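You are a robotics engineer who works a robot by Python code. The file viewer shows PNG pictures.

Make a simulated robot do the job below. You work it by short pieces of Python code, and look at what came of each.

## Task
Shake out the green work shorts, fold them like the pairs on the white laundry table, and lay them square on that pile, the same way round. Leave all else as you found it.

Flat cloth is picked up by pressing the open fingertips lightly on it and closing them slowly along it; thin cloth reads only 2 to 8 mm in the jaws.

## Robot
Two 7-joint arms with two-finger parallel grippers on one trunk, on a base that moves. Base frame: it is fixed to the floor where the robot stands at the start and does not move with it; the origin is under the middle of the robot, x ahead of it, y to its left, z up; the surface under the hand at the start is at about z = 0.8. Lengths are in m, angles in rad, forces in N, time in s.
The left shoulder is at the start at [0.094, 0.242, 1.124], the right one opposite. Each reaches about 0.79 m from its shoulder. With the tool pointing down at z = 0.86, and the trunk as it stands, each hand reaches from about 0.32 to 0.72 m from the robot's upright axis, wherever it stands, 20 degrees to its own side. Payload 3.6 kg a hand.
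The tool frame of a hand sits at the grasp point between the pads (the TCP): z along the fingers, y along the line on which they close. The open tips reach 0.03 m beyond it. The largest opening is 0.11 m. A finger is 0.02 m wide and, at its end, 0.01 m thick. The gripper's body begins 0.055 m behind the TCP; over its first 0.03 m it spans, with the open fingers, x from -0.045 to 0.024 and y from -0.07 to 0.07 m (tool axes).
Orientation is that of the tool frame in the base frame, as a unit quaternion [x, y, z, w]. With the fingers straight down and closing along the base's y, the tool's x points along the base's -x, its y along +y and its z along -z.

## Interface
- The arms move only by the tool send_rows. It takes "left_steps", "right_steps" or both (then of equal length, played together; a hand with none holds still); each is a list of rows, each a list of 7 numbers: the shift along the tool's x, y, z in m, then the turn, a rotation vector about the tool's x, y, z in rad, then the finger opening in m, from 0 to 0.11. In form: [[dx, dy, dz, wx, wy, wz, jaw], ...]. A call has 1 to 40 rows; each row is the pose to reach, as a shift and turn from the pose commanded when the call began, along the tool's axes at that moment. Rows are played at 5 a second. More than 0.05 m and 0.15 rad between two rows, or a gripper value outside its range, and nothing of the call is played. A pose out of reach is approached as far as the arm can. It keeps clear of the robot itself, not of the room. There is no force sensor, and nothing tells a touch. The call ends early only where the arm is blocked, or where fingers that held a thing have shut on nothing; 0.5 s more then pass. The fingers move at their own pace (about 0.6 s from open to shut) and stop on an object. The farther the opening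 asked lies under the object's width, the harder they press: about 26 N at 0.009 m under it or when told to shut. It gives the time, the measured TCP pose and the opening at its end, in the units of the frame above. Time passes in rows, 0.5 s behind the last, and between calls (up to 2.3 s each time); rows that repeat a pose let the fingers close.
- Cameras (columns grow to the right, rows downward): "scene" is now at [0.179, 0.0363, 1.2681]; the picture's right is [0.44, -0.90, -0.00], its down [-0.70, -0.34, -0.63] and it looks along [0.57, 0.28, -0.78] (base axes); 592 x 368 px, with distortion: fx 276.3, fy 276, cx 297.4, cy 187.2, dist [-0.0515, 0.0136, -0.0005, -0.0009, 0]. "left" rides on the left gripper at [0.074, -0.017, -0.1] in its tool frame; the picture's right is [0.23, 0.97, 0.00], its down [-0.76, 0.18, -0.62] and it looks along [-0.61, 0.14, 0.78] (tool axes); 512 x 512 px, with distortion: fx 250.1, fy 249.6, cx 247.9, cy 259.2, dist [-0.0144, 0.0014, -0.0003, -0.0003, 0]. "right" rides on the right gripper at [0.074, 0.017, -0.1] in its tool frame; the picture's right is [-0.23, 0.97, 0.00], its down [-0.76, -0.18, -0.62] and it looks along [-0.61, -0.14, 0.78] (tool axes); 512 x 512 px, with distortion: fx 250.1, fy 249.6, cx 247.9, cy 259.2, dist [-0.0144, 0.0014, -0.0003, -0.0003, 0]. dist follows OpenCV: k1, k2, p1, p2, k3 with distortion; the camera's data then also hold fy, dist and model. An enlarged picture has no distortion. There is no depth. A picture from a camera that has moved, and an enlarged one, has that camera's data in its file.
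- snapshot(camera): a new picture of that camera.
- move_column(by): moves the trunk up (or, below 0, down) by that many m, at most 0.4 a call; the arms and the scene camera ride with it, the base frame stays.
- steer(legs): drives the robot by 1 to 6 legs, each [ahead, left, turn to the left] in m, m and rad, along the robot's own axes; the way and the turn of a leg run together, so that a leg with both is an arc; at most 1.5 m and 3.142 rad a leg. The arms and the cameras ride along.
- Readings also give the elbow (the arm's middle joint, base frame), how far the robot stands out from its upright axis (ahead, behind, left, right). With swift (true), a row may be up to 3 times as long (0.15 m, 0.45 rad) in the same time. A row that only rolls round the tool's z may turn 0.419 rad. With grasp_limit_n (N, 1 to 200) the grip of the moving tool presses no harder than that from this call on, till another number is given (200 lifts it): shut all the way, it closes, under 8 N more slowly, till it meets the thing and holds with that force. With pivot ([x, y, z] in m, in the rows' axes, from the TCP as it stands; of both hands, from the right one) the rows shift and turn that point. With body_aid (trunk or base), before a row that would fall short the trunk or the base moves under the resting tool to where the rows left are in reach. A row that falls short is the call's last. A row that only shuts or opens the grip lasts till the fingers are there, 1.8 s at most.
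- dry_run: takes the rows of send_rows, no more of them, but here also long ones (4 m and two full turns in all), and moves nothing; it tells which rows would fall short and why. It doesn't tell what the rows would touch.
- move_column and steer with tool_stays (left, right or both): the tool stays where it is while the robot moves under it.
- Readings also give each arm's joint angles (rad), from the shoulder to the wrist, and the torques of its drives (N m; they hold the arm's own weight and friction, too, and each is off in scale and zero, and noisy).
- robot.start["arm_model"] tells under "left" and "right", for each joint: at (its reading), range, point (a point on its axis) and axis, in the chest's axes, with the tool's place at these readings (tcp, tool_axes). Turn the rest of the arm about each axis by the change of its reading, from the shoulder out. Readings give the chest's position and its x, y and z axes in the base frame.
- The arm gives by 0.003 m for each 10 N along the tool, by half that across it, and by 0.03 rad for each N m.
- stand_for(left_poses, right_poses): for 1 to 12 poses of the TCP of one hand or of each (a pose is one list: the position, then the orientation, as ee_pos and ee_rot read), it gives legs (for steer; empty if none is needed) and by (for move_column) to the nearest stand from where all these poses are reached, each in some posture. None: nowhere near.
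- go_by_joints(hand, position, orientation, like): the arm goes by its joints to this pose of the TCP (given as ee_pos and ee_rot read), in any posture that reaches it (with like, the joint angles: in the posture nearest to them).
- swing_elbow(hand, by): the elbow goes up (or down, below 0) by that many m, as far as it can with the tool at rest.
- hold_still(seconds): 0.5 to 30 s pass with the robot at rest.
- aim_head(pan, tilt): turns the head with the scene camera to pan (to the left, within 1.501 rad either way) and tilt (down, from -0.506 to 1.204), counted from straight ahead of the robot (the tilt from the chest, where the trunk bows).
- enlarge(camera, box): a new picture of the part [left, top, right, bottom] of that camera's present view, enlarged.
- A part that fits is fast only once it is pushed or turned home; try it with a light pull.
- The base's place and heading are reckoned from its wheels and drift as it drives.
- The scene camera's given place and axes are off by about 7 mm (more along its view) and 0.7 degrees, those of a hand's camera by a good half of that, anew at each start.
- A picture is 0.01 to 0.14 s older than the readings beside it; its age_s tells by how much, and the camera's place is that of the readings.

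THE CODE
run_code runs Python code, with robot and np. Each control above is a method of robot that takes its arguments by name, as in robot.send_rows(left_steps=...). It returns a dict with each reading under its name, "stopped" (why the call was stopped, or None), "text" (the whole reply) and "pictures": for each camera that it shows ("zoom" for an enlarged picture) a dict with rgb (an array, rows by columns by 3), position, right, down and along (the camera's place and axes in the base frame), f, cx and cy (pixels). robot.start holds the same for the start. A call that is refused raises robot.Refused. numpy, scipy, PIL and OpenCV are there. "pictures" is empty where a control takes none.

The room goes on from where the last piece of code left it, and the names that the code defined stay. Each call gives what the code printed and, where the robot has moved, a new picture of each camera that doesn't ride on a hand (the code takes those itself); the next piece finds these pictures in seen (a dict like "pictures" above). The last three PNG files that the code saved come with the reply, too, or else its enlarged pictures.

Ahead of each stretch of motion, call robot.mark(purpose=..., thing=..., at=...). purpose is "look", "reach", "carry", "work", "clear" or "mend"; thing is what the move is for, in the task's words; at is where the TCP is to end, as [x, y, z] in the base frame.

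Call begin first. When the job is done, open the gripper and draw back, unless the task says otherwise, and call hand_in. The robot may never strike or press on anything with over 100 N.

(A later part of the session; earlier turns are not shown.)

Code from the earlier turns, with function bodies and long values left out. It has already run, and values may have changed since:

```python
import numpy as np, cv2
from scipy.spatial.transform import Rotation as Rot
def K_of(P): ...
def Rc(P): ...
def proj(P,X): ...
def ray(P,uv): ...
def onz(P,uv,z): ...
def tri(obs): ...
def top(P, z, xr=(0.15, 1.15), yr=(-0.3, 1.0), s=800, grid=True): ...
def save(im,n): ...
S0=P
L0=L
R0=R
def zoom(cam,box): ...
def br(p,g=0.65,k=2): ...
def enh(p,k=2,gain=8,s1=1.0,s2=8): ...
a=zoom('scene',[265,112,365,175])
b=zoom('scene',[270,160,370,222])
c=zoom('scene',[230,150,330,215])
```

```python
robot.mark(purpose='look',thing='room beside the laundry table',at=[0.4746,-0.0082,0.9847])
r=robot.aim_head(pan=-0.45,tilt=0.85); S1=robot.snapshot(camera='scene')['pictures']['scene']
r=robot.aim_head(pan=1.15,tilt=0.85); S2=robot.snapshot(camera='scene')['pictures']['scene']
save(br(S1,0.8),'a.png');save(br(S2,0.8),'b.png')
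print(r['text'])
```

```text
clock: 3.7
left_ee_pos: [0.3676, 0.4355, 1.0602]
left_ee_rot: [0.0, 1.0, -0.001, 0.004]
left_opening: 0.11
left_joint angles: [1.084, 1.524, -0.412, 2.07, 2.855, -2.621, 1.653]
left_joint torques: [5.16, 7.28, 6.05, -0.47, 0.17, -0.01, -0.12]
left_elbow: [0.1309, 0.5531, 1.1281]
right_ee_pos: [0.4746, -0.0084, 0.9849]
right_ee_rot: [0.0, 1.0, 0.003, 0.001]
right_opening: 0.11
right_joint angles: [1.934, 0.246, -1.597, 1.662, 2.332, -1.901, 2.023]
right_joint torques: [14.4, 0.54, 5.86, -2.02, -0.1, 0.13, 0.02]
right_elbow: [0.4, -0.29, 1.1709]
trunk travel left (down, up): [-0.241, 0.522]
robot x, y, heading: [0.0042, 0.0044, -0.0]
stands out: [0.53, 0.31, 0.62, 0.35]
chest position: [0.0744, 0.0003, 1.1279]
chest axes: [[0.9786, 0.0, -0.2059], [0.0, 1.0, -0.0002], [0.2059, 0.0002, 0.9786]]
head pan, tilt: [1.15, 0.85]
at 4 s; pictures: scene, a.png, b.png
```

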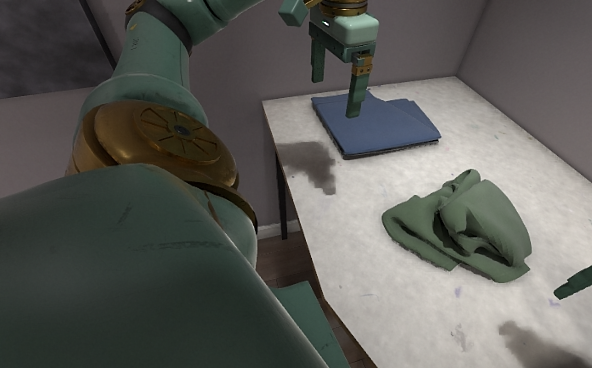

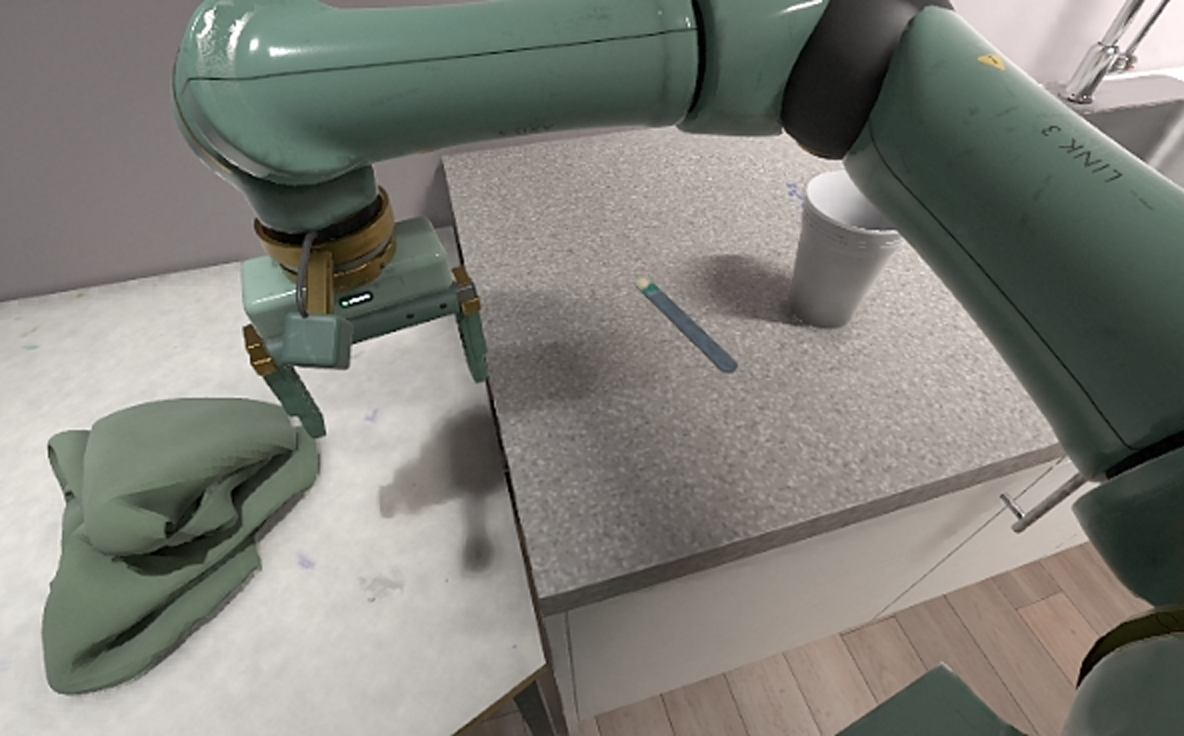

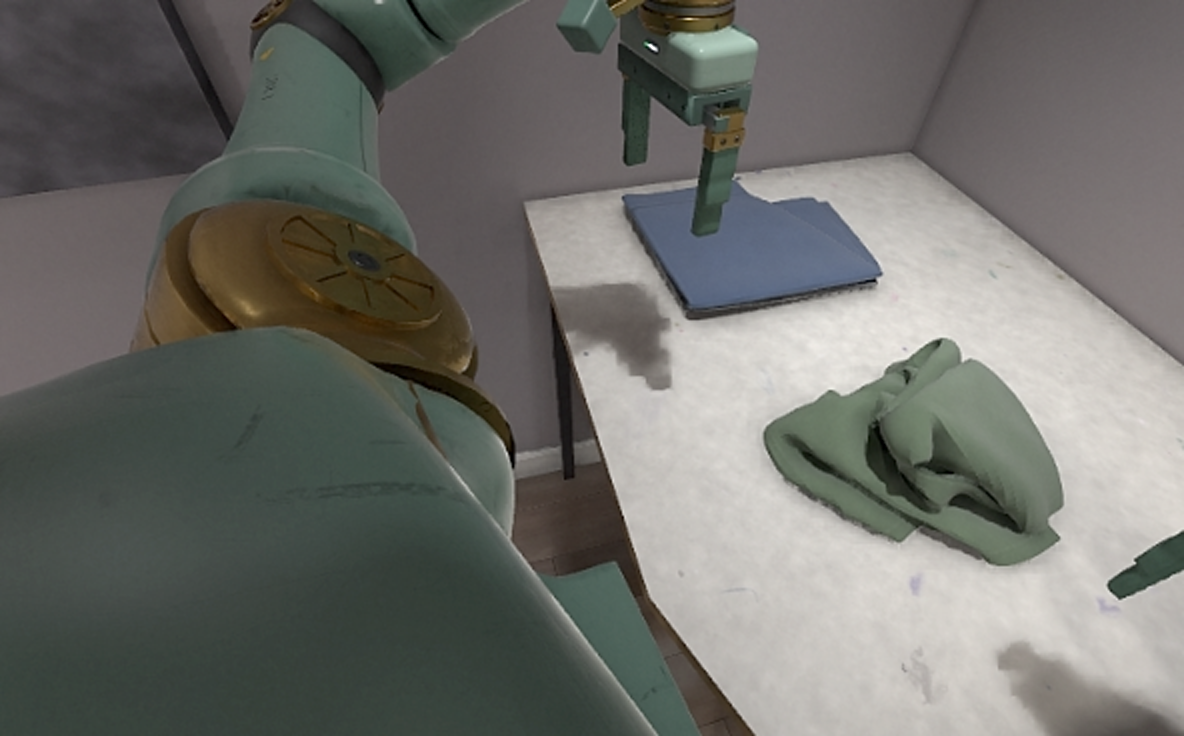

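```python
print('table corner',tri([(S0,[51,148]),(L0,[500,195])]))
print('brush tip',tri([(S1,[321,142]),(R0,[37,319])]))
print('counter corners z.9',onz(S1,[[270,299],[222,78],[528,222]],0.9))
print('base corners', [onz(S1,[[471,332]],z) for z in (0.2,0.3)],[onz(S2,[[308,282]],z) for z in (0.2,0.3)])
print('table S2',onz(S2,[[262,101],[456,76],[325,299]],0.8))
print('table S1',onz(S1,[[272,333],[0,151],[120,131]],0.8))
AM=robot.start['arm_model']
def fk(hand,q,chest_p,chest_R):
    m=AM[hand];Rm=np.eye(3);t=np.zeros(3);pts=[];axs=[]
    for i in range(7):
        p=Rm@np.array(m['point'][i])+t;a=Rm@np.array(m['axis'][i]);pts.append(p);axs.append(a)
        Ri=Rot.from_rotvec(a/np.linalg.norm(a)*(q[i]-m['at'][i])).as_matrix()
        Rm=Ri@Rm;t=Ri@(t-p)+p
    tcp=Rm@np.array(m['tcp'])+t;TA=Rm@np.array(m['tool_axes']).T
    C=np.array(chest_R).T
    return C@tcp+chest_p,C@TA,np.array(pts)@C.T+chest_p
print(fk('right',r['right_joint angles'],r['chest position'],r['chest axes']))
print(fk('left',r['left_joint angles'],r['chest position'],r['chest axes']))
```

```text
table corner (array([0.36326451, 0.84990025, 0.78647945]), [array([ 0.6, -0.2]), array([ 1.1, -0.6])])
brush tip (array([ 0.5679888 , -0.27681974,  0.90249306]), [array([-0.3, -1.5]), array([ 0.1, -2.9])])
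counter corners z.9 [[ 0.31203051 -0.05899182  0.9       ]
 [ 0.92876931 -0.16455167  0.9       ]
 [ 0.2385248  -0.48879911  0.9       ]]
base corners [array([[ 0.12710478, -0.70685868,  0.2       ]]), array([[ 0.13215474, -0.64423184,  0.3       ]])] [array([[0.35638224, 0.45789489, 0.2       ]]), array([[0.33619159, 0.42229043, 0.3       ]])]
table S2 [[0.35406323 0.82874341 0.8       ]
 [1.05477972 0.70934138 0.8       ]
 [0.24863328 0.20569787 0.8       ]]
table S1 [[ 0.29662733 -0.04788482  0.8       ]
 [ 1.01547772  0.44672999  0.8       ]
 [ 0.96105074  0.14389787  0.8       ]]
(array([ 0.47339896, -0.00842796,  0.98542112]), array([[-1.00000691, -0.00158536,  0.00254665],
       [-0.00157027,  1.00000533,  0.00495174],
       [-0.00254993,  0.00493336, -1.00001423]]), array([[ 0.09330757, -0.17359998,  1.12405877],
       [ 0.09330756, -0.24159998,  1.12407237],
       [ 0.18301046, -0.26438537,  1.13818531],
       [ 0.39935479, -0.28935053,  1.17153153],
       [ 0.44232573, -0.20282548,  1.17584617],
       [ 0.47292472, -0.00940979,  1.17542083],
       [ 0.47308706, -0.00907283,  1.12050162]]))
(array([0.36685559, 0.43561996, 1.06096966]), array([[-9.99959220e-01, -9.23738893e-04,  1.01588307e-02],
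       [-9.93084546e-04,  9.99999737e-01, -5.26565370e-04],
       [-1.01583187e-02, -5.64999272e-04, -9.99959866e-01]]), array([[0.09332816, 0.17380004, 1.12408715],
       [0.09332818, 0.24180004, 1.12407355],
       [0.09672751, 0.33529423, 1.12124507],
       [0.13066591, 0.5528686 , 1.12784203],
       [0.21475446, 0.53267443, 1.17098771],
       [0.36494274, 0.43576809, 1.25094207],
       [0.36552677, 0.4356831 , 1.19594096]]))
at 4 s; pictures: none, as the robot has not moved
```

```python
robot.mark(purpose='look',thing='green work shorts',at=[0.4746,-0.0082,0.9847])
r=robot.aim_head(pan=0.4,tilt=0.8)
S=robot.snapshot(camera='scene')['pictures']['scene']
def zat(cam,X,half,P=None):
    P=P or robot.snapshot(camera=cam)['pictures'][cam]
    u,v=proj(P,X)[0];H,W=P['rgb'].shape[:2];hv=half*H/W
    u=np.clip(u,half,W-half);v=np.clip(v,hv,H-hv)
    return zoom(cam,[u-half,v-hv,u+half,v+hv])
za=zat('scene',[0.53,0.1,0.8],70);zr=zat('right',[0.53,0.1,0.8],120);zl=zat('left',[0.55,0.16,0.82],70)
save(br(za),'a.png');save(br(zr),'b.png');save(br(zl),'c.png')
```

```text
at 5 s; pictures: scene, a.png, b.png, c.png
```

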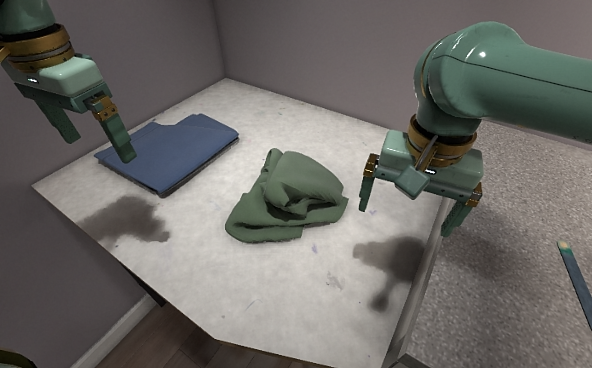

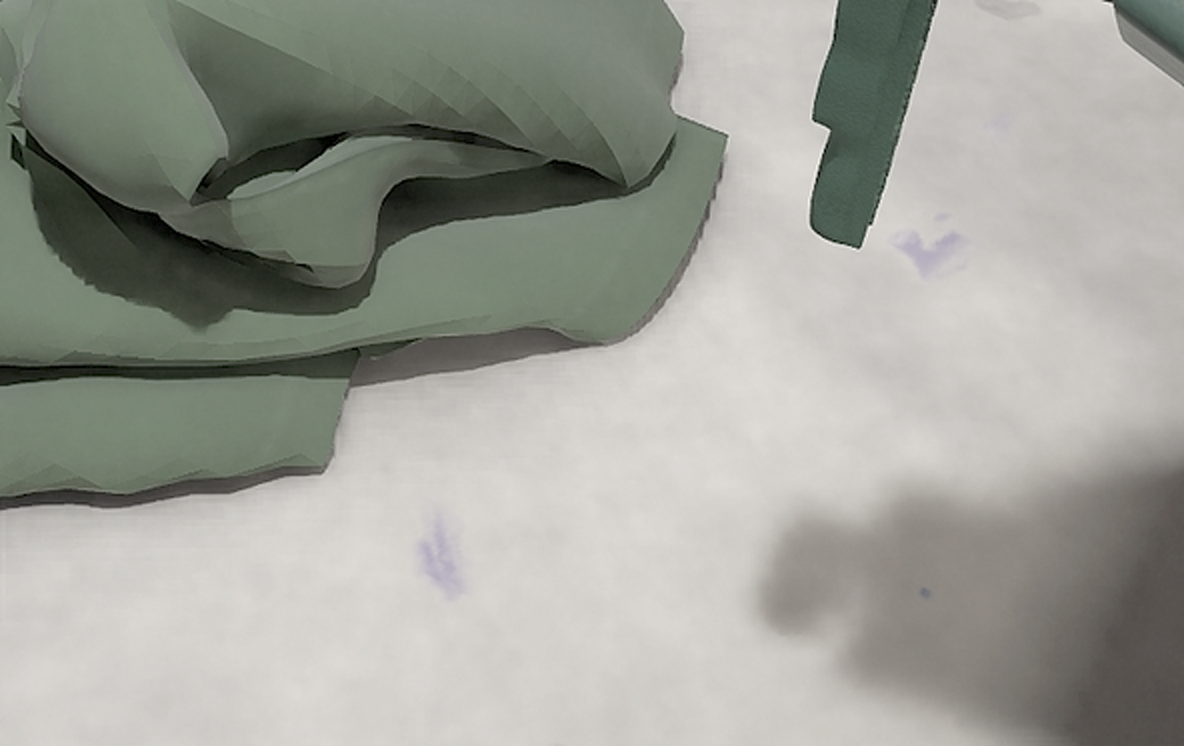

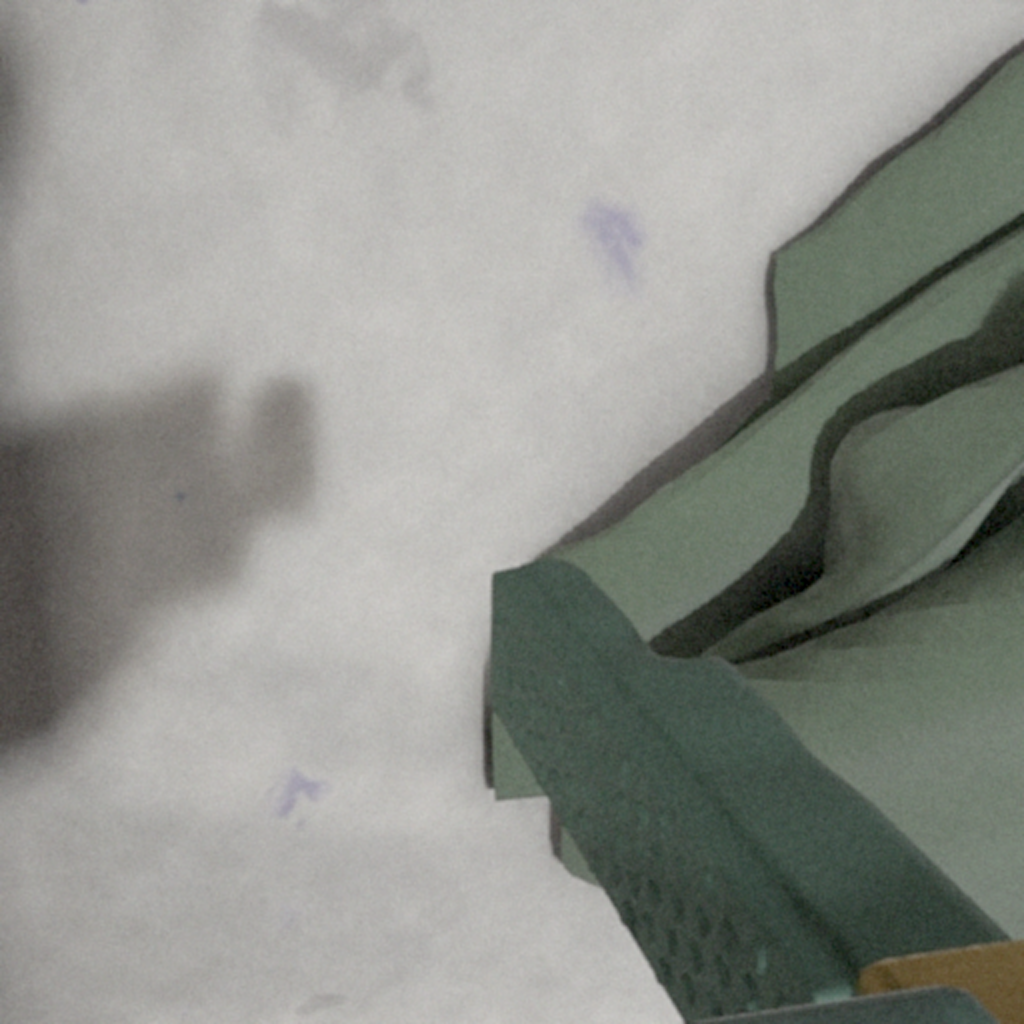

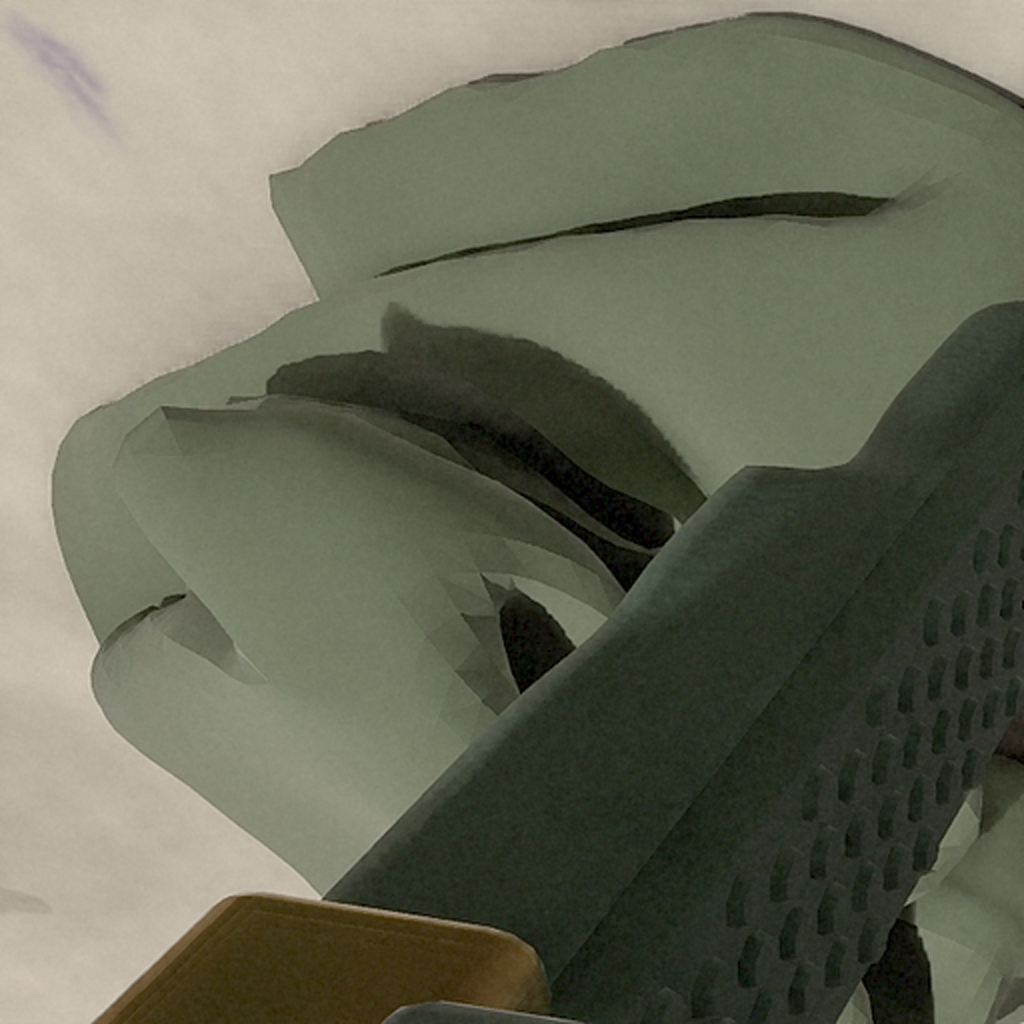

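```python
h=lambda *a: np.array(a)/2-0.25
print('dot',tri([(za,h(925,593)),(zr,h(181,496))]))
print('purple2',tri([(za,h(926,272)),(zr,h(296,773))]))
print('purple1',tri([(za,h(441,560)),(zr,h(617,240)),(zl,h(65,72))]))
print('purple1 LR',tri([(zr,h(617,240)),(zl,h(65,72))]))
print('hem corner1',tri([(za,h(326,470)),(zr,h(776,254)),(zl,h(270,176))]))
print('hem corner2',tri([(za,h(727,134)),(zr,h(496,799))]))
print('lobe corner',tri([(za,h(627,186)),(zl,h(185,595))]))
print('second flap',tri([(za,h(360,280)),(zl,h(163,407))]))
```

```text
dot (array([0.50173866, 0.01155327, 0.80123116]), [array([-4.3, -2.6]), array([-4.1, -0.1])])
purple2 (array([0.59199002, 0.03185923, 0.8078114 ]), [array([-3.4, -4.8]), array([-4.2, -2.2])])
purple1 (array([0.46616665, 0.11881952, 0.80504204]), [array([-5.2, -7.4]), array([-7.,  3.]), array([-2.9, -7.8])])
purple1 LR (array([0.46633907, 0.12118989, 0.80773833]), [array([0.7, 3. ]), array([-1.2, -3.7])])
hem corner1 (array([0.47697577, 0.15304073, 0.8080389 ]), [array([-6.3, -7.9]), array([-8.8,  3.8]), array([-3.7, -8.4])])
hem corner2 (array([0.60157783, 0.08849962, 0.82648041]), [array([-0.8, -4.5]), array([-2.6, -3.2])])
lobe corner (array([0.58657648, 0.10862002, 0.81053765]), [array([ 0.6, -1.9]), array([ 0.5, -2.5])])
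second flap (array([0.5068404 , 0.15229669, 0.84700191]), [array([ 2.9, -8.4]), array([  1.9, -11.1])])
at 5 s; pictures: none, as the robot has not moved
```

```python
ST=dict(r); CMD={}
def meas(hand): return np.array(ST[hand+'_ee_pos']),Rot.from_quat(ST[hand+'_ee_rot'])
def sync(hand,jaw=None):
    p,R=meas(hand);CMD[hand]=[p,R,CMD[hand][2] if (jaw is None and hand in CMD) else (jaw if jaw is not None else 0.11)]
sync('left');sync('right')
RD=Rot.from_quat([0,1,0,0])
def down(yaw): return Rot.from_euler('z',yaw,degrees=True)*RD
def ori(z,x):
    z=np.array(z,float);z/=np.linalg.norm(z);x=np.array(x,float);x-=z*(x@z);x/=np.linalg.norm(x)
    return Rot.from_matrix(np.c_[x,np.cross(z,x),z])
def interp(start,wps,v=0.04,w=0.13):
    out=[];p,R,j=start
    for wp in wps:
        p2=p if wp[0] is None else np.array(wp[0],float);R2=R if wp[1] is None else wp[1];j2=j if wp[2] is None else wp[2]
        rv=(R.inv()*R2).as_rotvec()
        n=wp[3] if len(wp)>3 and wp[3] else max(1,int(np.ceil(max(np.linalg.norm(p2-p)/v,np.linalg.norm(rv)/w))))
        for i in range(1,n+1):
            s=i/n;out.append((p+(p2-p)*s,R*Rot.from_rotvec(rv*s),j+(j2-j)*s))
        p,R,j=p2,R2,j2
    return out
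def smooth(start,seq,k=1):
    P=np.array([start[0]]+[s[0] for s in seq])
    for _ in range(k): P[1:-1]=0.25*P[:-2]+0.5*P[1:-1]+0.25*P[2:]
    return [(P[i+1],s[1],s[2]) for i,s in enumerate(seq)]
def rows(hand,seq):
    p0,R0,_=CMD[hand]
    return [[*map(float,R0.inv().apply(p-p0)),*map(float,(R0.inv()*R).as_rotvec()),float(np.clip(j,0,0.11))] for p,R,j in seq]
def brief(r):
    for hd in('left','right'):
        print(hd,r[hd+'_ee_pos'],'open',r[hd+'_opening'],'q',r[hd+'_joint angles'],'elb',r[hd+'_elbow'],'err',np.round(np.array(r[hd+'_ee_pos'])-CMD[hd][0],4), 'rot',round(float((Rot.from_quat(r[hd+'_ee_rot']).inv()*CMD[hd][1]).magnitude()),3))
    print('t',r['clock'],'stop',r['stopped'],'robot',r['robot x, y, heading'],'chest',r['chest position'],'out',r['stands out'])
def play(left=None,right=None,dry=False,quiet=False,**kw):
    global ST
    seqs={k:list(v) for k,v in(('left',left),('right',right)) if v}
    n=max(map(len,seqs.values()))
    for k in seqs: seqs[k]+= [seqs[k][-1]]*(n-len(seqs[k]))
    if dry:
        idx=np.unique(np.round(np.linspace(0,n-1,min(n,40))).astype(int))
        r=robot.dry_run(**{k+'_steps':rows(k,[v[i] for i in idx]) for k,v in seqs.items()});print(r['text']);return r
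    for a in range(0,n,40):
        r=robot.send_rows(**{k+'_steps':rows(k,v[a:a+40]) for k,v in seqs.items()},**kw)
        ST=dict(r)
        for k,v in seqs.items(): CMD[k]=list(v[a:a+40][-1])
        if r['stopped']:
            print('STOPPED',r['text']);brief(r)
            for k in seqs: sync(k)
            return r
    if not quiet: brief(r)
    return r
def go(left=None,right=None,v=0.04,sm=0,**kw):
    f=lambda hd,w: None if w is None else smooth(CMD[hd],interp(CMD[hd],w,v),sm)
    return play(f('left',left),f('right',right),**kw)
def snap(c): return robot.snapshot(camera=c)['pictures'][c]
G=np.array([0.60,0.15,0.855])
go(right=[([0.595,0.145,0.97],down(80),0.11),(G,None,None)],dry=True)
robot.mark(purpose='reach',thing='green work shorts',at=G.tolist())
r=go(right=[([0.595,0.145,0.97],down(80),0.11)])
print(r['text'])
R1=snap('right');save(br(R1),'a.png')
```

```text
right hand would fall short: row 10, 11, 12, 13, 14 (row 10: joint 2 at its end (1 is at the shoulder); short by 0.02 m and 0.122 rad; the last pose is in reach with the trunk moved by -0.2 m; with body_aid the robot looks for a place from which the rows are in reach)
left [0.3672, 0.4353, 1.0607] open 0.11 q [1.082, 1.525, -0.412, 2.072, 2.854, -2.618, 1.651] elb [0.1301, 0.5531, 1.1278] err [-0.0004 -0.0002  0.0005] rot 0.002
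right [0.5719, 0.1147, 0.9721] open 0.11 q [1.873, -0.407, -1.621, 0.485, 2.327, -1.953, 0.387] elb [0.3671, -0.092, 1.149] err [-0.0231 -0.0303  0.0021] rot 0.255
t 7.5 stop None robot [0.0042, 0.0044, -0.0] chest [0.0741, 0.0, 1.1282] out [0.64, 0.31, 0.62, 0.31]
clock: 7.5
left_ee_pos: [0.3672, 0.4353, 1.0607]
left_ee_rot: [0.0, 1.0, 0.0, 0.004]
left_opening: 0.11
left_joint angles: [1.082, 1.525, -0.412, 2.072, 2.854, -2.618, 1.651]
left_joint torques: [4.82, 6.89, 6.06, -0.59, 0.2, 0.02, -0.09]
left_elbow: [0.1301, 0.5531, 1.1278]
right_ee_pos: [0.5719, 0.1147, 0.9721]
right_ee_rot: [-0.54, 0.841, 0.001, 0.003]
right_opening: 0.11
right_joint angles: [1.873, -0.407, -1.621, 0.485, 2.327, -1.953, 0.387]
right_joint torques: [15.54, 1.53, 2.46, -1.85, -0.19, 0.23, 0.1]
right_elbow: [0.3671, -0.092, 1.149]
right hand out of reach, approached as far as the arm can: row 10 (row 10: joint 2 at its end (1 is at the shoulder); short by 0.02 m and 0.122 rad)
right joints allow a turn about the tool's z of: [2.618, -3.491]
trunk travel left (down, up): [-0.241, 0.522]
robot x, y, heading: [0.0042, 0.0044, -0.0]
stands out: [0.64, 0.31, 0.62, 0.31]
chest position: [0.0741, 0.0, 1.1282]
chest axes: [[0.9787, 0.0, -0.2055], [0.0001, 1.0, 0.0001], [0.2055, -0.0001, 0.9787]]
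head pan, tilt: [0.4, 0.799]
at 8 s; pictures: scene, a.png
```

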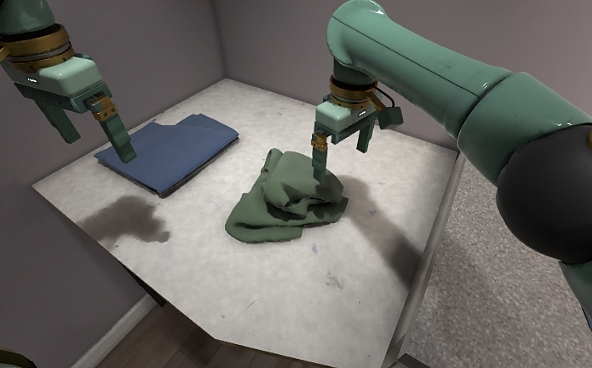

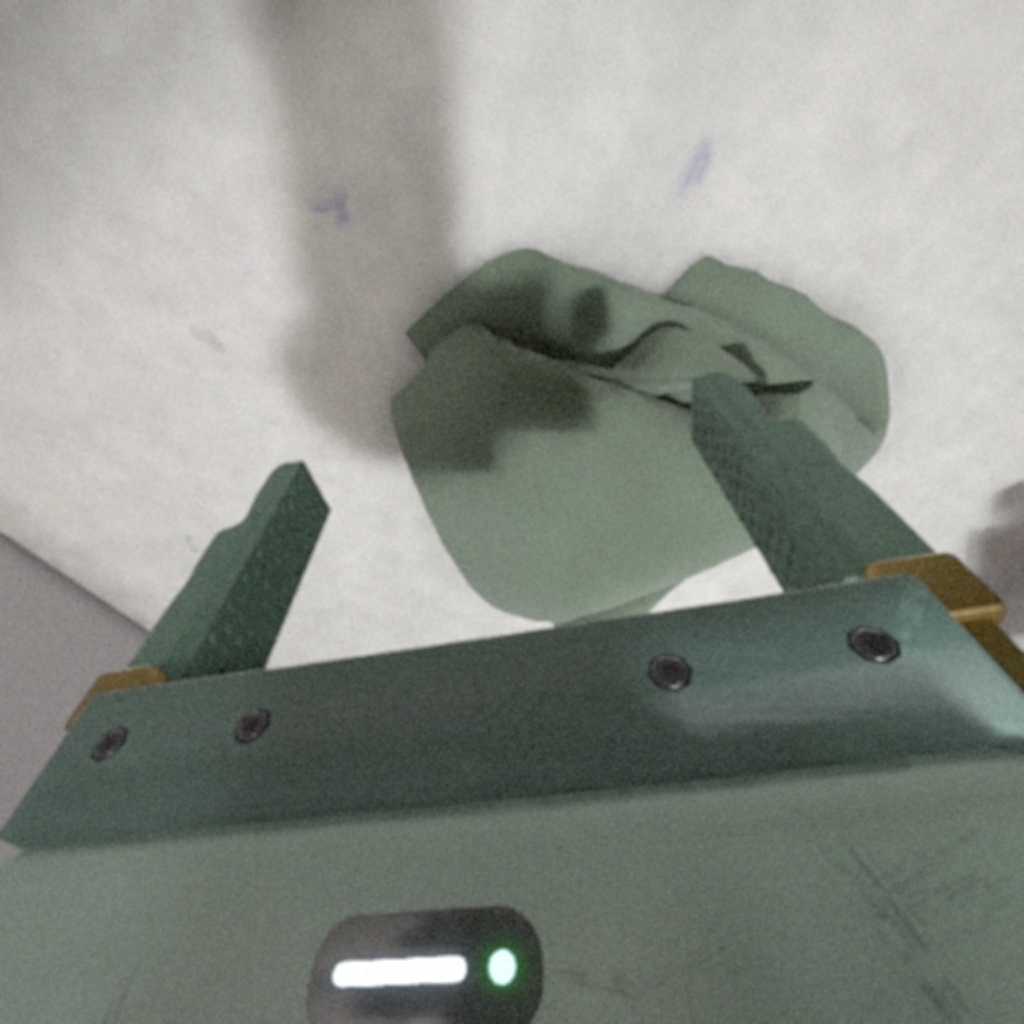

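```python
sync('right')
robot.mark(purpose='reach',thing='green work shorts',at=G.tolist())
r=robot.steer(legs=[[0.05,0.17,0.0]],tool_stays='right');ST=dict(r);sync('left');sync('right');print(r['text'])
R2=snap('right');S=snap('scene')
save(top(R1,0.85,(0.35,0.85),(-0.05,0.45),1600),'a.png');save(top(S,0.85,(0.35,0.85),(-0.05,0.45),1600),'b.png')
```

```text
clock: 11.8
left_ee_pos: [0.4135, 0.6066, 1.0604]
left_ee_rot: [-0.003, 1.0, -0.001, 0.004]
left_opening: 0.11
left_joint angles: [1.082, 1.525, -0.41, 2.072, 2.855, -2.618, 1.651]
left_joint torques: [5.43, 7.31, 5.97, -0.56, 0.22, -0.06, -0.09]
left_elbow: [0.1761, 0.7221, 1.1281]
right_ee_pos: [0.5712, 0.1172, 0.9724]
right_ee_rot: [-0.542, 0.841, 0.001, 0.003]
right_opening: 0.11
right_joint angles: [1.925, 0.333, -1.648, 1.562, 2.3, -1.864, 0.674]
right_joint torques: [15.31, -0.12, 5.64, -2.48, -0.04, 0.03, 0.0]
right_elbow: [0.4449, -0.1449, 1.1671]
trunk travel left (down, up): [-0.241, 0.522]
robot x, y, heading: [0.05, 0.1711, 0.005]
stands out: [0.59, 0.32, 0.62, 0.38]
chest position: [0.1232, 0.1696, 1.1281]
chest axes: [[0.9786, 0.0056, -0.2059], [-0.0058, 1.0, -0.0003], [0.2059, 0.0014, 0.9786]]
head pan, tilt: [0.4, 0.799]
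at 12 s; pictures: scene, a.png, b.png
```

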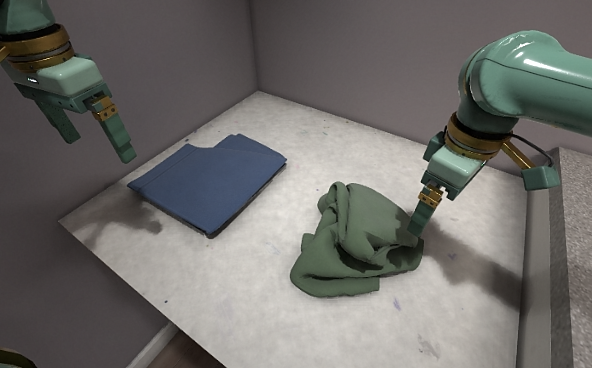

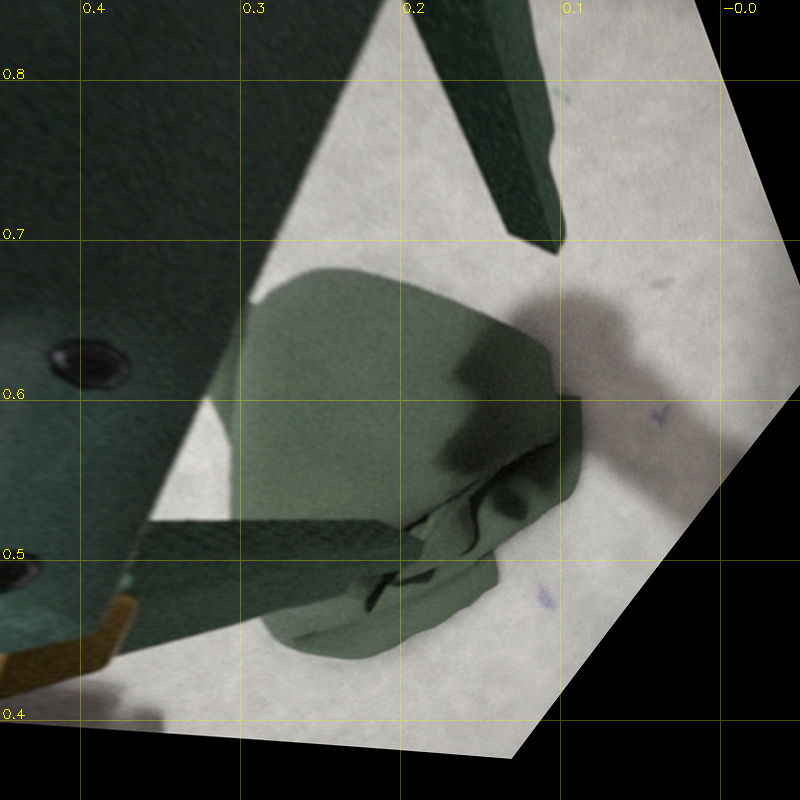

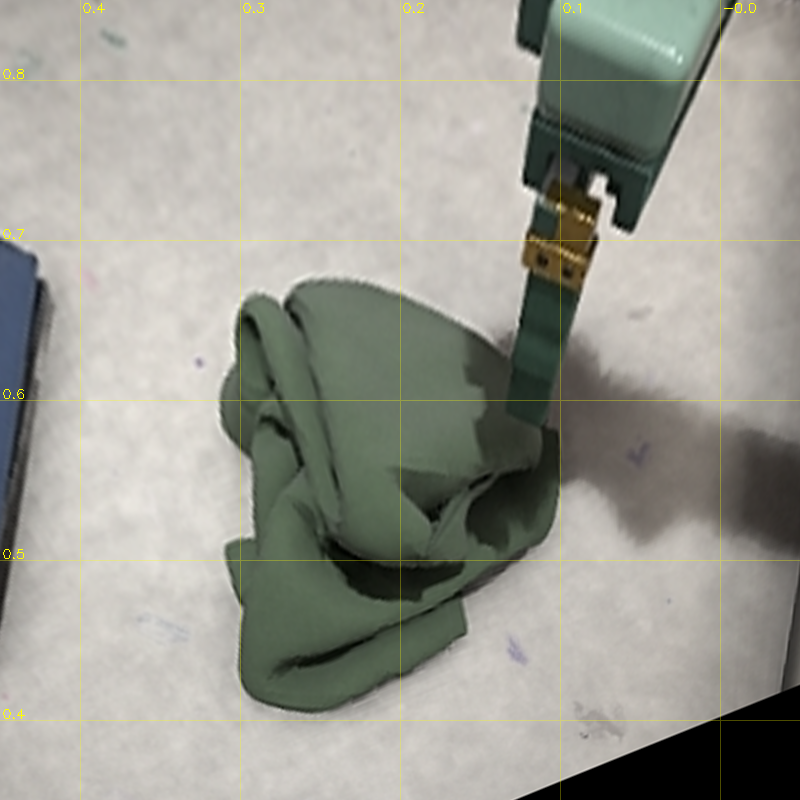

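```python
from scipy.optimize import least_squares
def ik(hand,p,R,q0,cp=None,cR=None,reg=0.01):
    cp=np.array(ST['chest position'] if cp is None else cp);cR=ST['chest axes'] if cR is None else cR
    rg=np.array(AM[hand]['range']);q0=np.clip(np.array(q0,float),rg[:,0]+0.011,rg[:,1]-0.011)
    def f(q):
        t,TA,_=fk(hand,q,cp,cR)
        return np.r_[(t-p)*5,Rot.from_matrix(TA@R.as_matrix().T).as_rotvec(),reg*(q-q0)]
    s=least_squares(f,q0,bounds=(rg[:,0]+0.01,rg[:,1]-0.01),max_nfev=40)
    e=f(s.x);return s.x,np.linalg.norm(e[:3])/5,np.linalg.norm(e[3:6])
def dry_ok(**k):
    r=go(dry=True,**k);return 'short' not in r['text'] or 'no row' in r['text'].lower()
G=np.array([0.595,0.145,0.858])
w=[([0.593,0.143,0.91],down(80),0.11),(G,None,None,3)]
r=go(right=w+[([0.57,0.17,1.05],None,None)],dry=True)
print(r.keys())
```

```text
every row is in reach
dict_keys(['stopped', 'text', 'every row is in reach', 'pictures'])
at 12 s; pictures: scene
```

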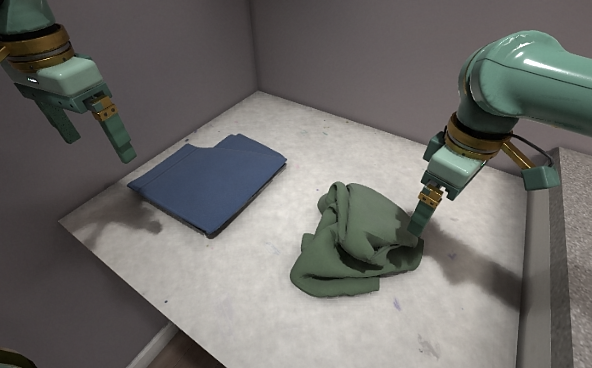

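```python
def ok(**k): return 'every row is in reach' in go(dry=True,**k)['text']
robot.mark(purpose='reach',thing='green work shorts',at=G.tolist())
r=go(right=w+[(None,None,0.0,7),(None,None,0.0,1)])
R3=snap('right');save(br(R3),'a.png')
if r['right_opening']>0.0015:
    robot.mark(purpose='work',thing='green work shorts',at=[0.57,0.17,1.05])
    r=go(right=[([0.57,0.17,1.05],None,None)],v=0.03)
    save(br(snap('right')),'b.png');save(br(snap('scene')),'c.png')
```

```text
left [0.4133, 0.6065, 1.0605] open 0.11 q [1.082, 1.525, -0.41, 2.072, 2.854, -2.618, 1.651] elb [0.1761, 0.7221, 1.1281] err [-0.0002 -0.0001  0.0001] rot 0.0
right [0.5944, 0.1445, 0.8582] open 0.0074 q [1.649, 0.204, -1.627, 1.344, 2.012, -1.765, 0.302] elb [0.4521, -0.1049, 1.0829] err [-0.0006 -0.0005  0.0002] rot 0.005
t 21.6 stop None robot [0.05, 0.171, 0.005] chest [0.123, 0.1695, 1.1281] out [0.61, 0.32, 0.62, 0.34]
left [0.4133, 0.6064, 1.0605] open 0.11 q [1.082, 1.525, -0.412, 2.072, 2.854, -2.618, 1.651] elb [0.1761, 0.7221, 1.1281] err [-0.0002 -0.0002  0.0001] rot 0.0
right [0.5694, 0.1697, 1.05] open 0.0074 q [2.053, 0.152, -1.583, 1.358, 2.513, -2.04, 0.504] elb [0.4449, -0.089, 1.2092] err [-0.0006 -0.0003  0.    ] rot 0.008
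t 23.5 stop None robot [0.05, 0.171, 0.005] chest [0.1231, 0.1694, 1.1281] out [0.58, 0.32, 0.62, 0.32]
at 24 s; pictures: scene, a.png, b.png, c.png
```

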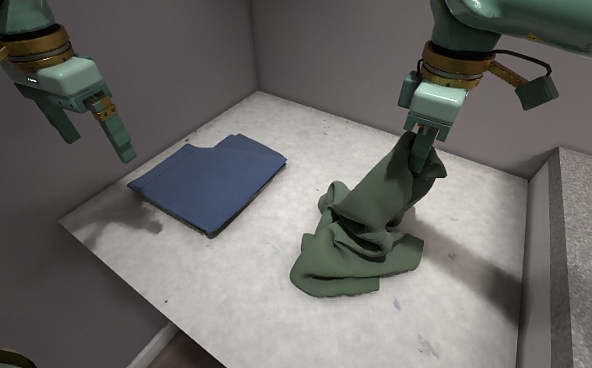

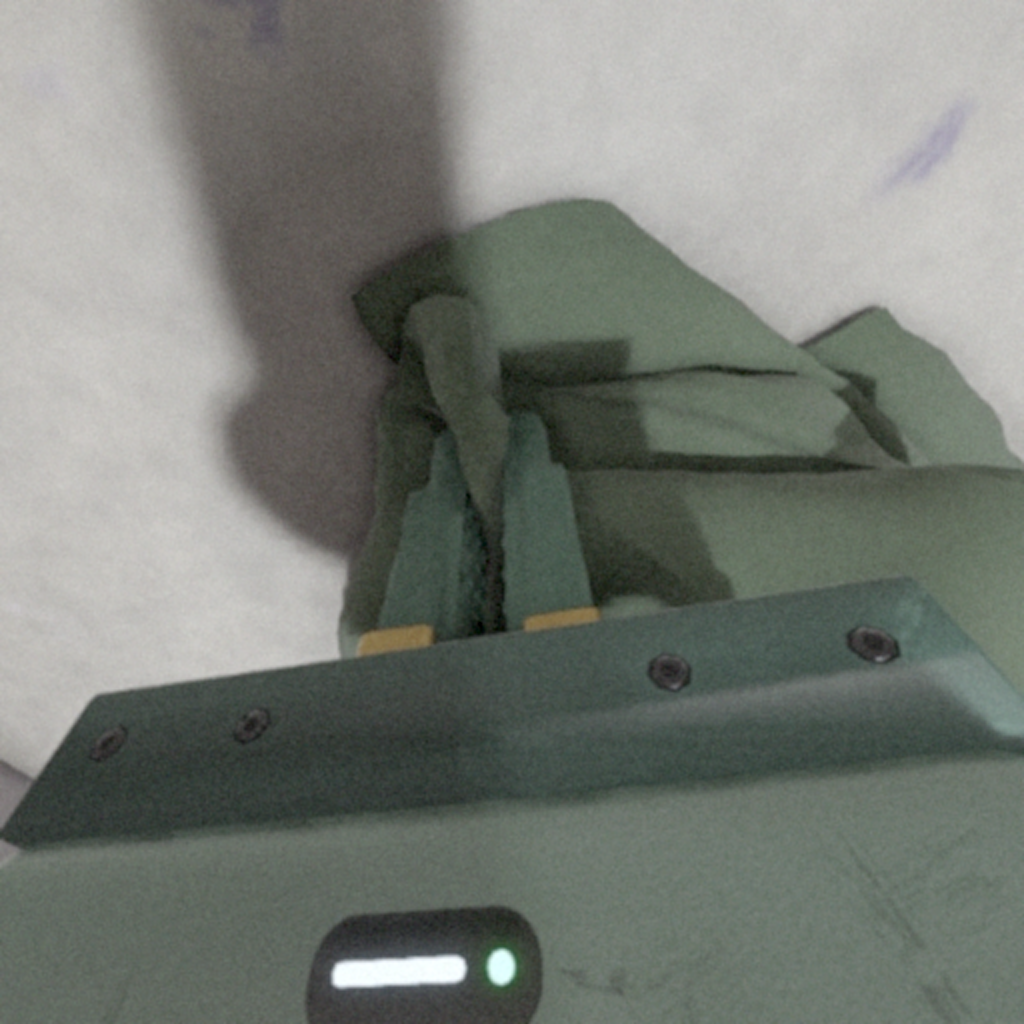

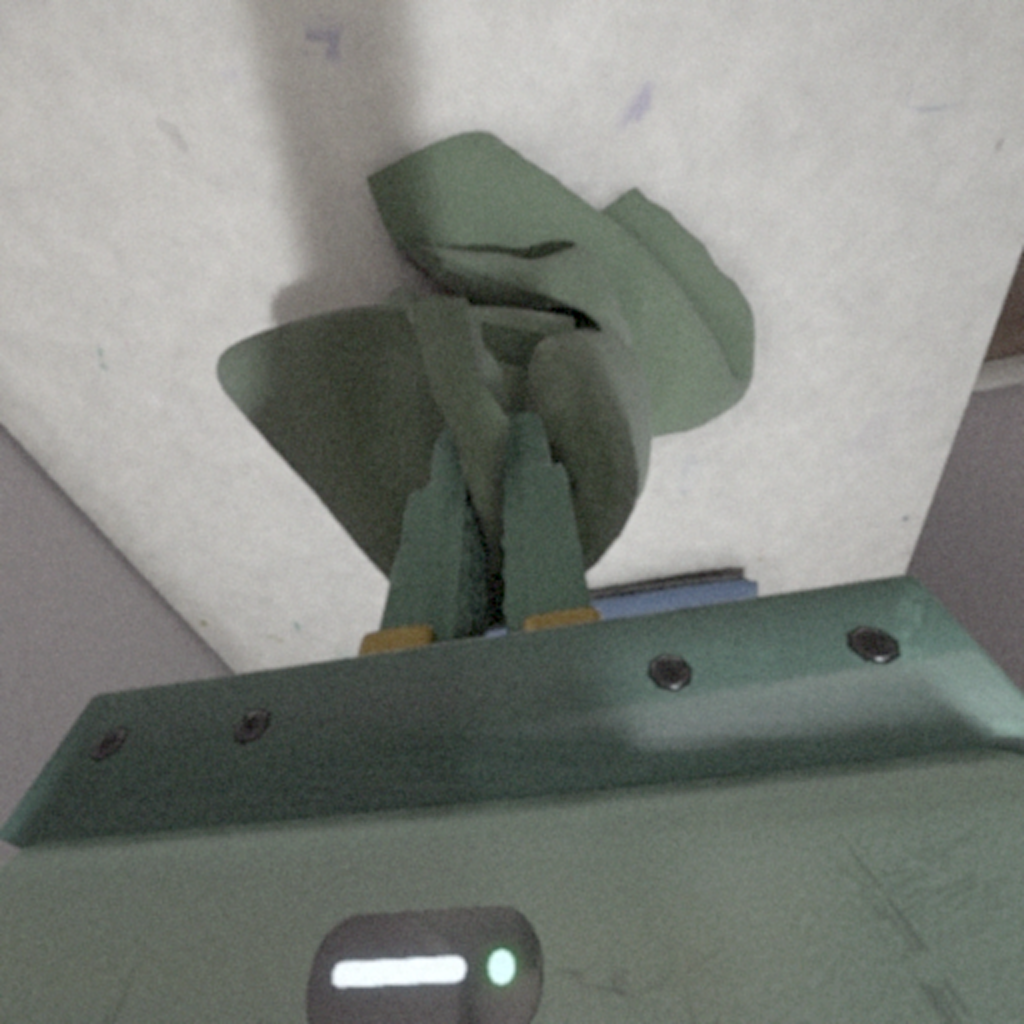

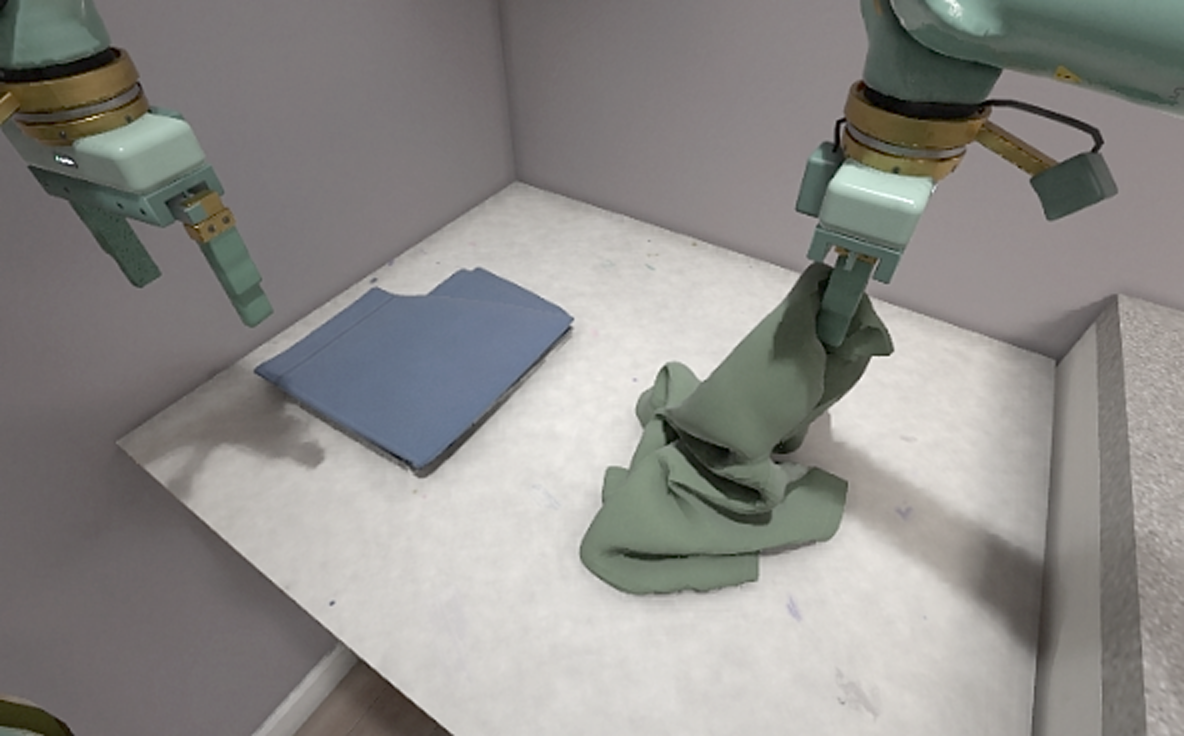

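```python
def upd(r):
    global ST
    ST=dict(r);sync('left');sync('right');brief(r);return r
robot.mark(purpose='work',thing='green work shorts',at=[0.55,0.25,1.48])
r=upd(robot.move_column(by=0.2));print(r['chest axes'],r['trunk travel left (down, up)'])
RH=ori([0.3,0.95,-0.25],[0,0,-1])
w=[([0.55,0.26,1.47],RH,None)]
if ok(right=w):
    r=go(right=w)
    r=robot.aim_head(pan=0.2,tilt=0.72)
    S=snap('scene');save(br(S),'a.png')
```

```text
left [0.4141, 0.6064, 1.2599] open 0.11 q [1.569, 1.384, -1.103, 1.892, 2.728, -2.567, 1.564] elb [0.1681, 0.7129, 1.3361] err [0. 0. 0.] rot 0.0
right [0.5704, 0.1704, 1.2491] open 0.0075 q [1.845, 0.04, -1.557, 1.03, 2.473, -2.115, 0.34] elb [0.3929, -0.0538, 1.3959] err [0. 0. 0.] rot 0.0
t 27.3 stop None robot [0.05, 0.171, 0.005] chest [0.0682, 0.1692, 1.3275] out [0.58, 0.32, 0.61, 0.3]
[[0.9986, 0.0058, -0.0519], [-0.0058, 1.0, -0.0003], [0.0519, 0.0006, 0.9987]] [-0.441, 0.322]
every row is in reach
left [0.4134, 0.6058, 1.2603] open 0.11 q [1.569, 1.384, -1.103, 1.892, 2.731, -2.567, 1.566] elb [0.1681, 0.7129, 1.3361] err [-0.0007 -0.0006  0.0004] rot 0.0
right [0.5488, 0.2573, 1.4714] open 0.0076 q [1.63, 0.271, -0.937, 1.536, 1.827, -1.023, 0.271] elb [0.3951, -0.1321, 1.347] err [-0.0012 -0.0027  0.0014] rot 0.008
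t 30.2 stop None robot [0.05, 0.171, 0.005] chest [0.0677, 0.1689, 1.3277] out [0.54, 0.32, 0.61, 0.38]
at 31 s; pictures: scene, a.png
```

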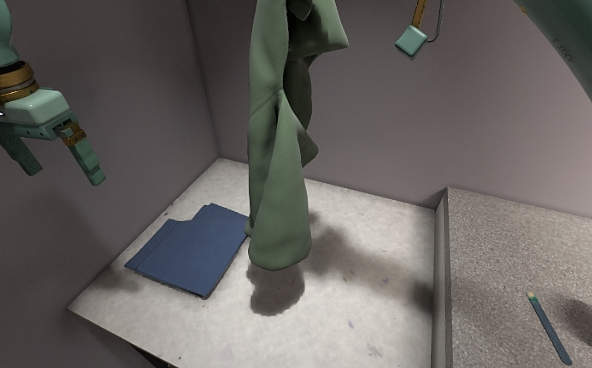

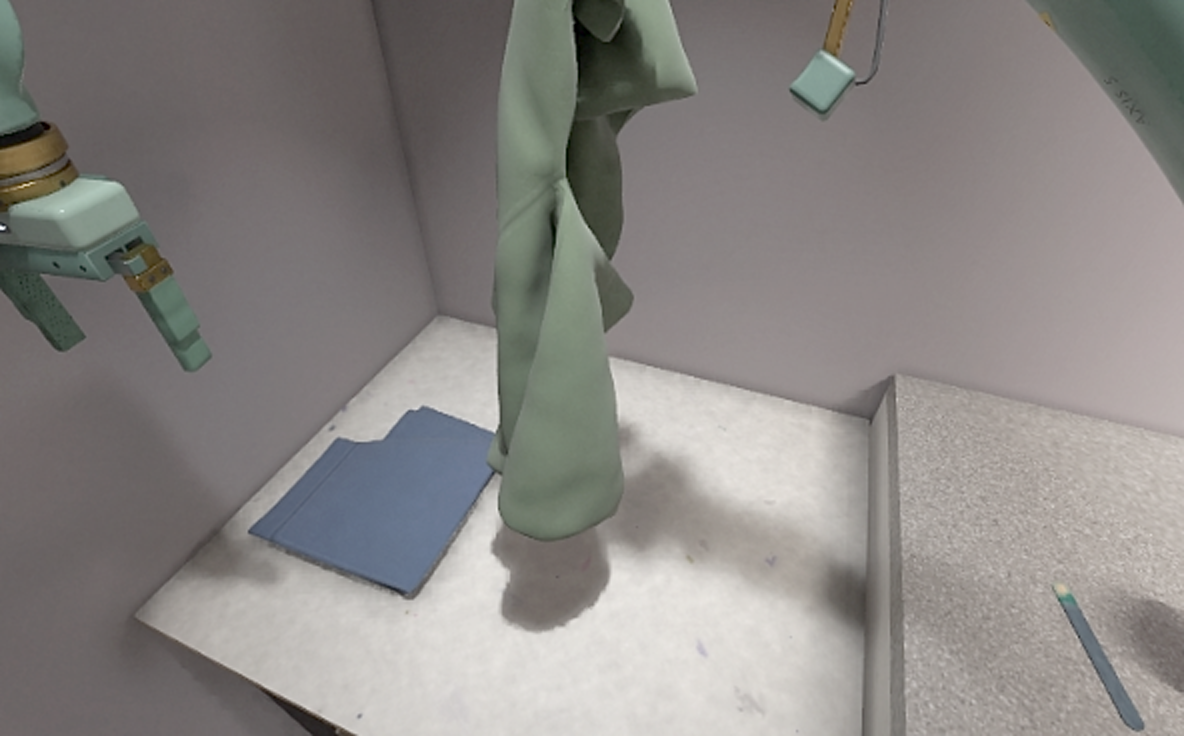

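```python
z1=zoom('scene',[210,0,380,105]);z2=zoom('scene',[210,85,380,190]);z3=zoom('scene',[210,175,380,280])
save(np.vstack([br(z,0.65,1.5)[:,130:760] for z in(z1,z2,z3)]),'a.png')
save(np.vstack([enh(z,1.5,12,1,5)[:,130:760] for z in(z1,z2,z3)]),'b.png')
save(np.hstack([br(snap('left'),k=1.5),br(snap('right'),k=1.5)]),'c.png')
```

```text
at 35 s; pictures: a.png, b.png, c.png
```

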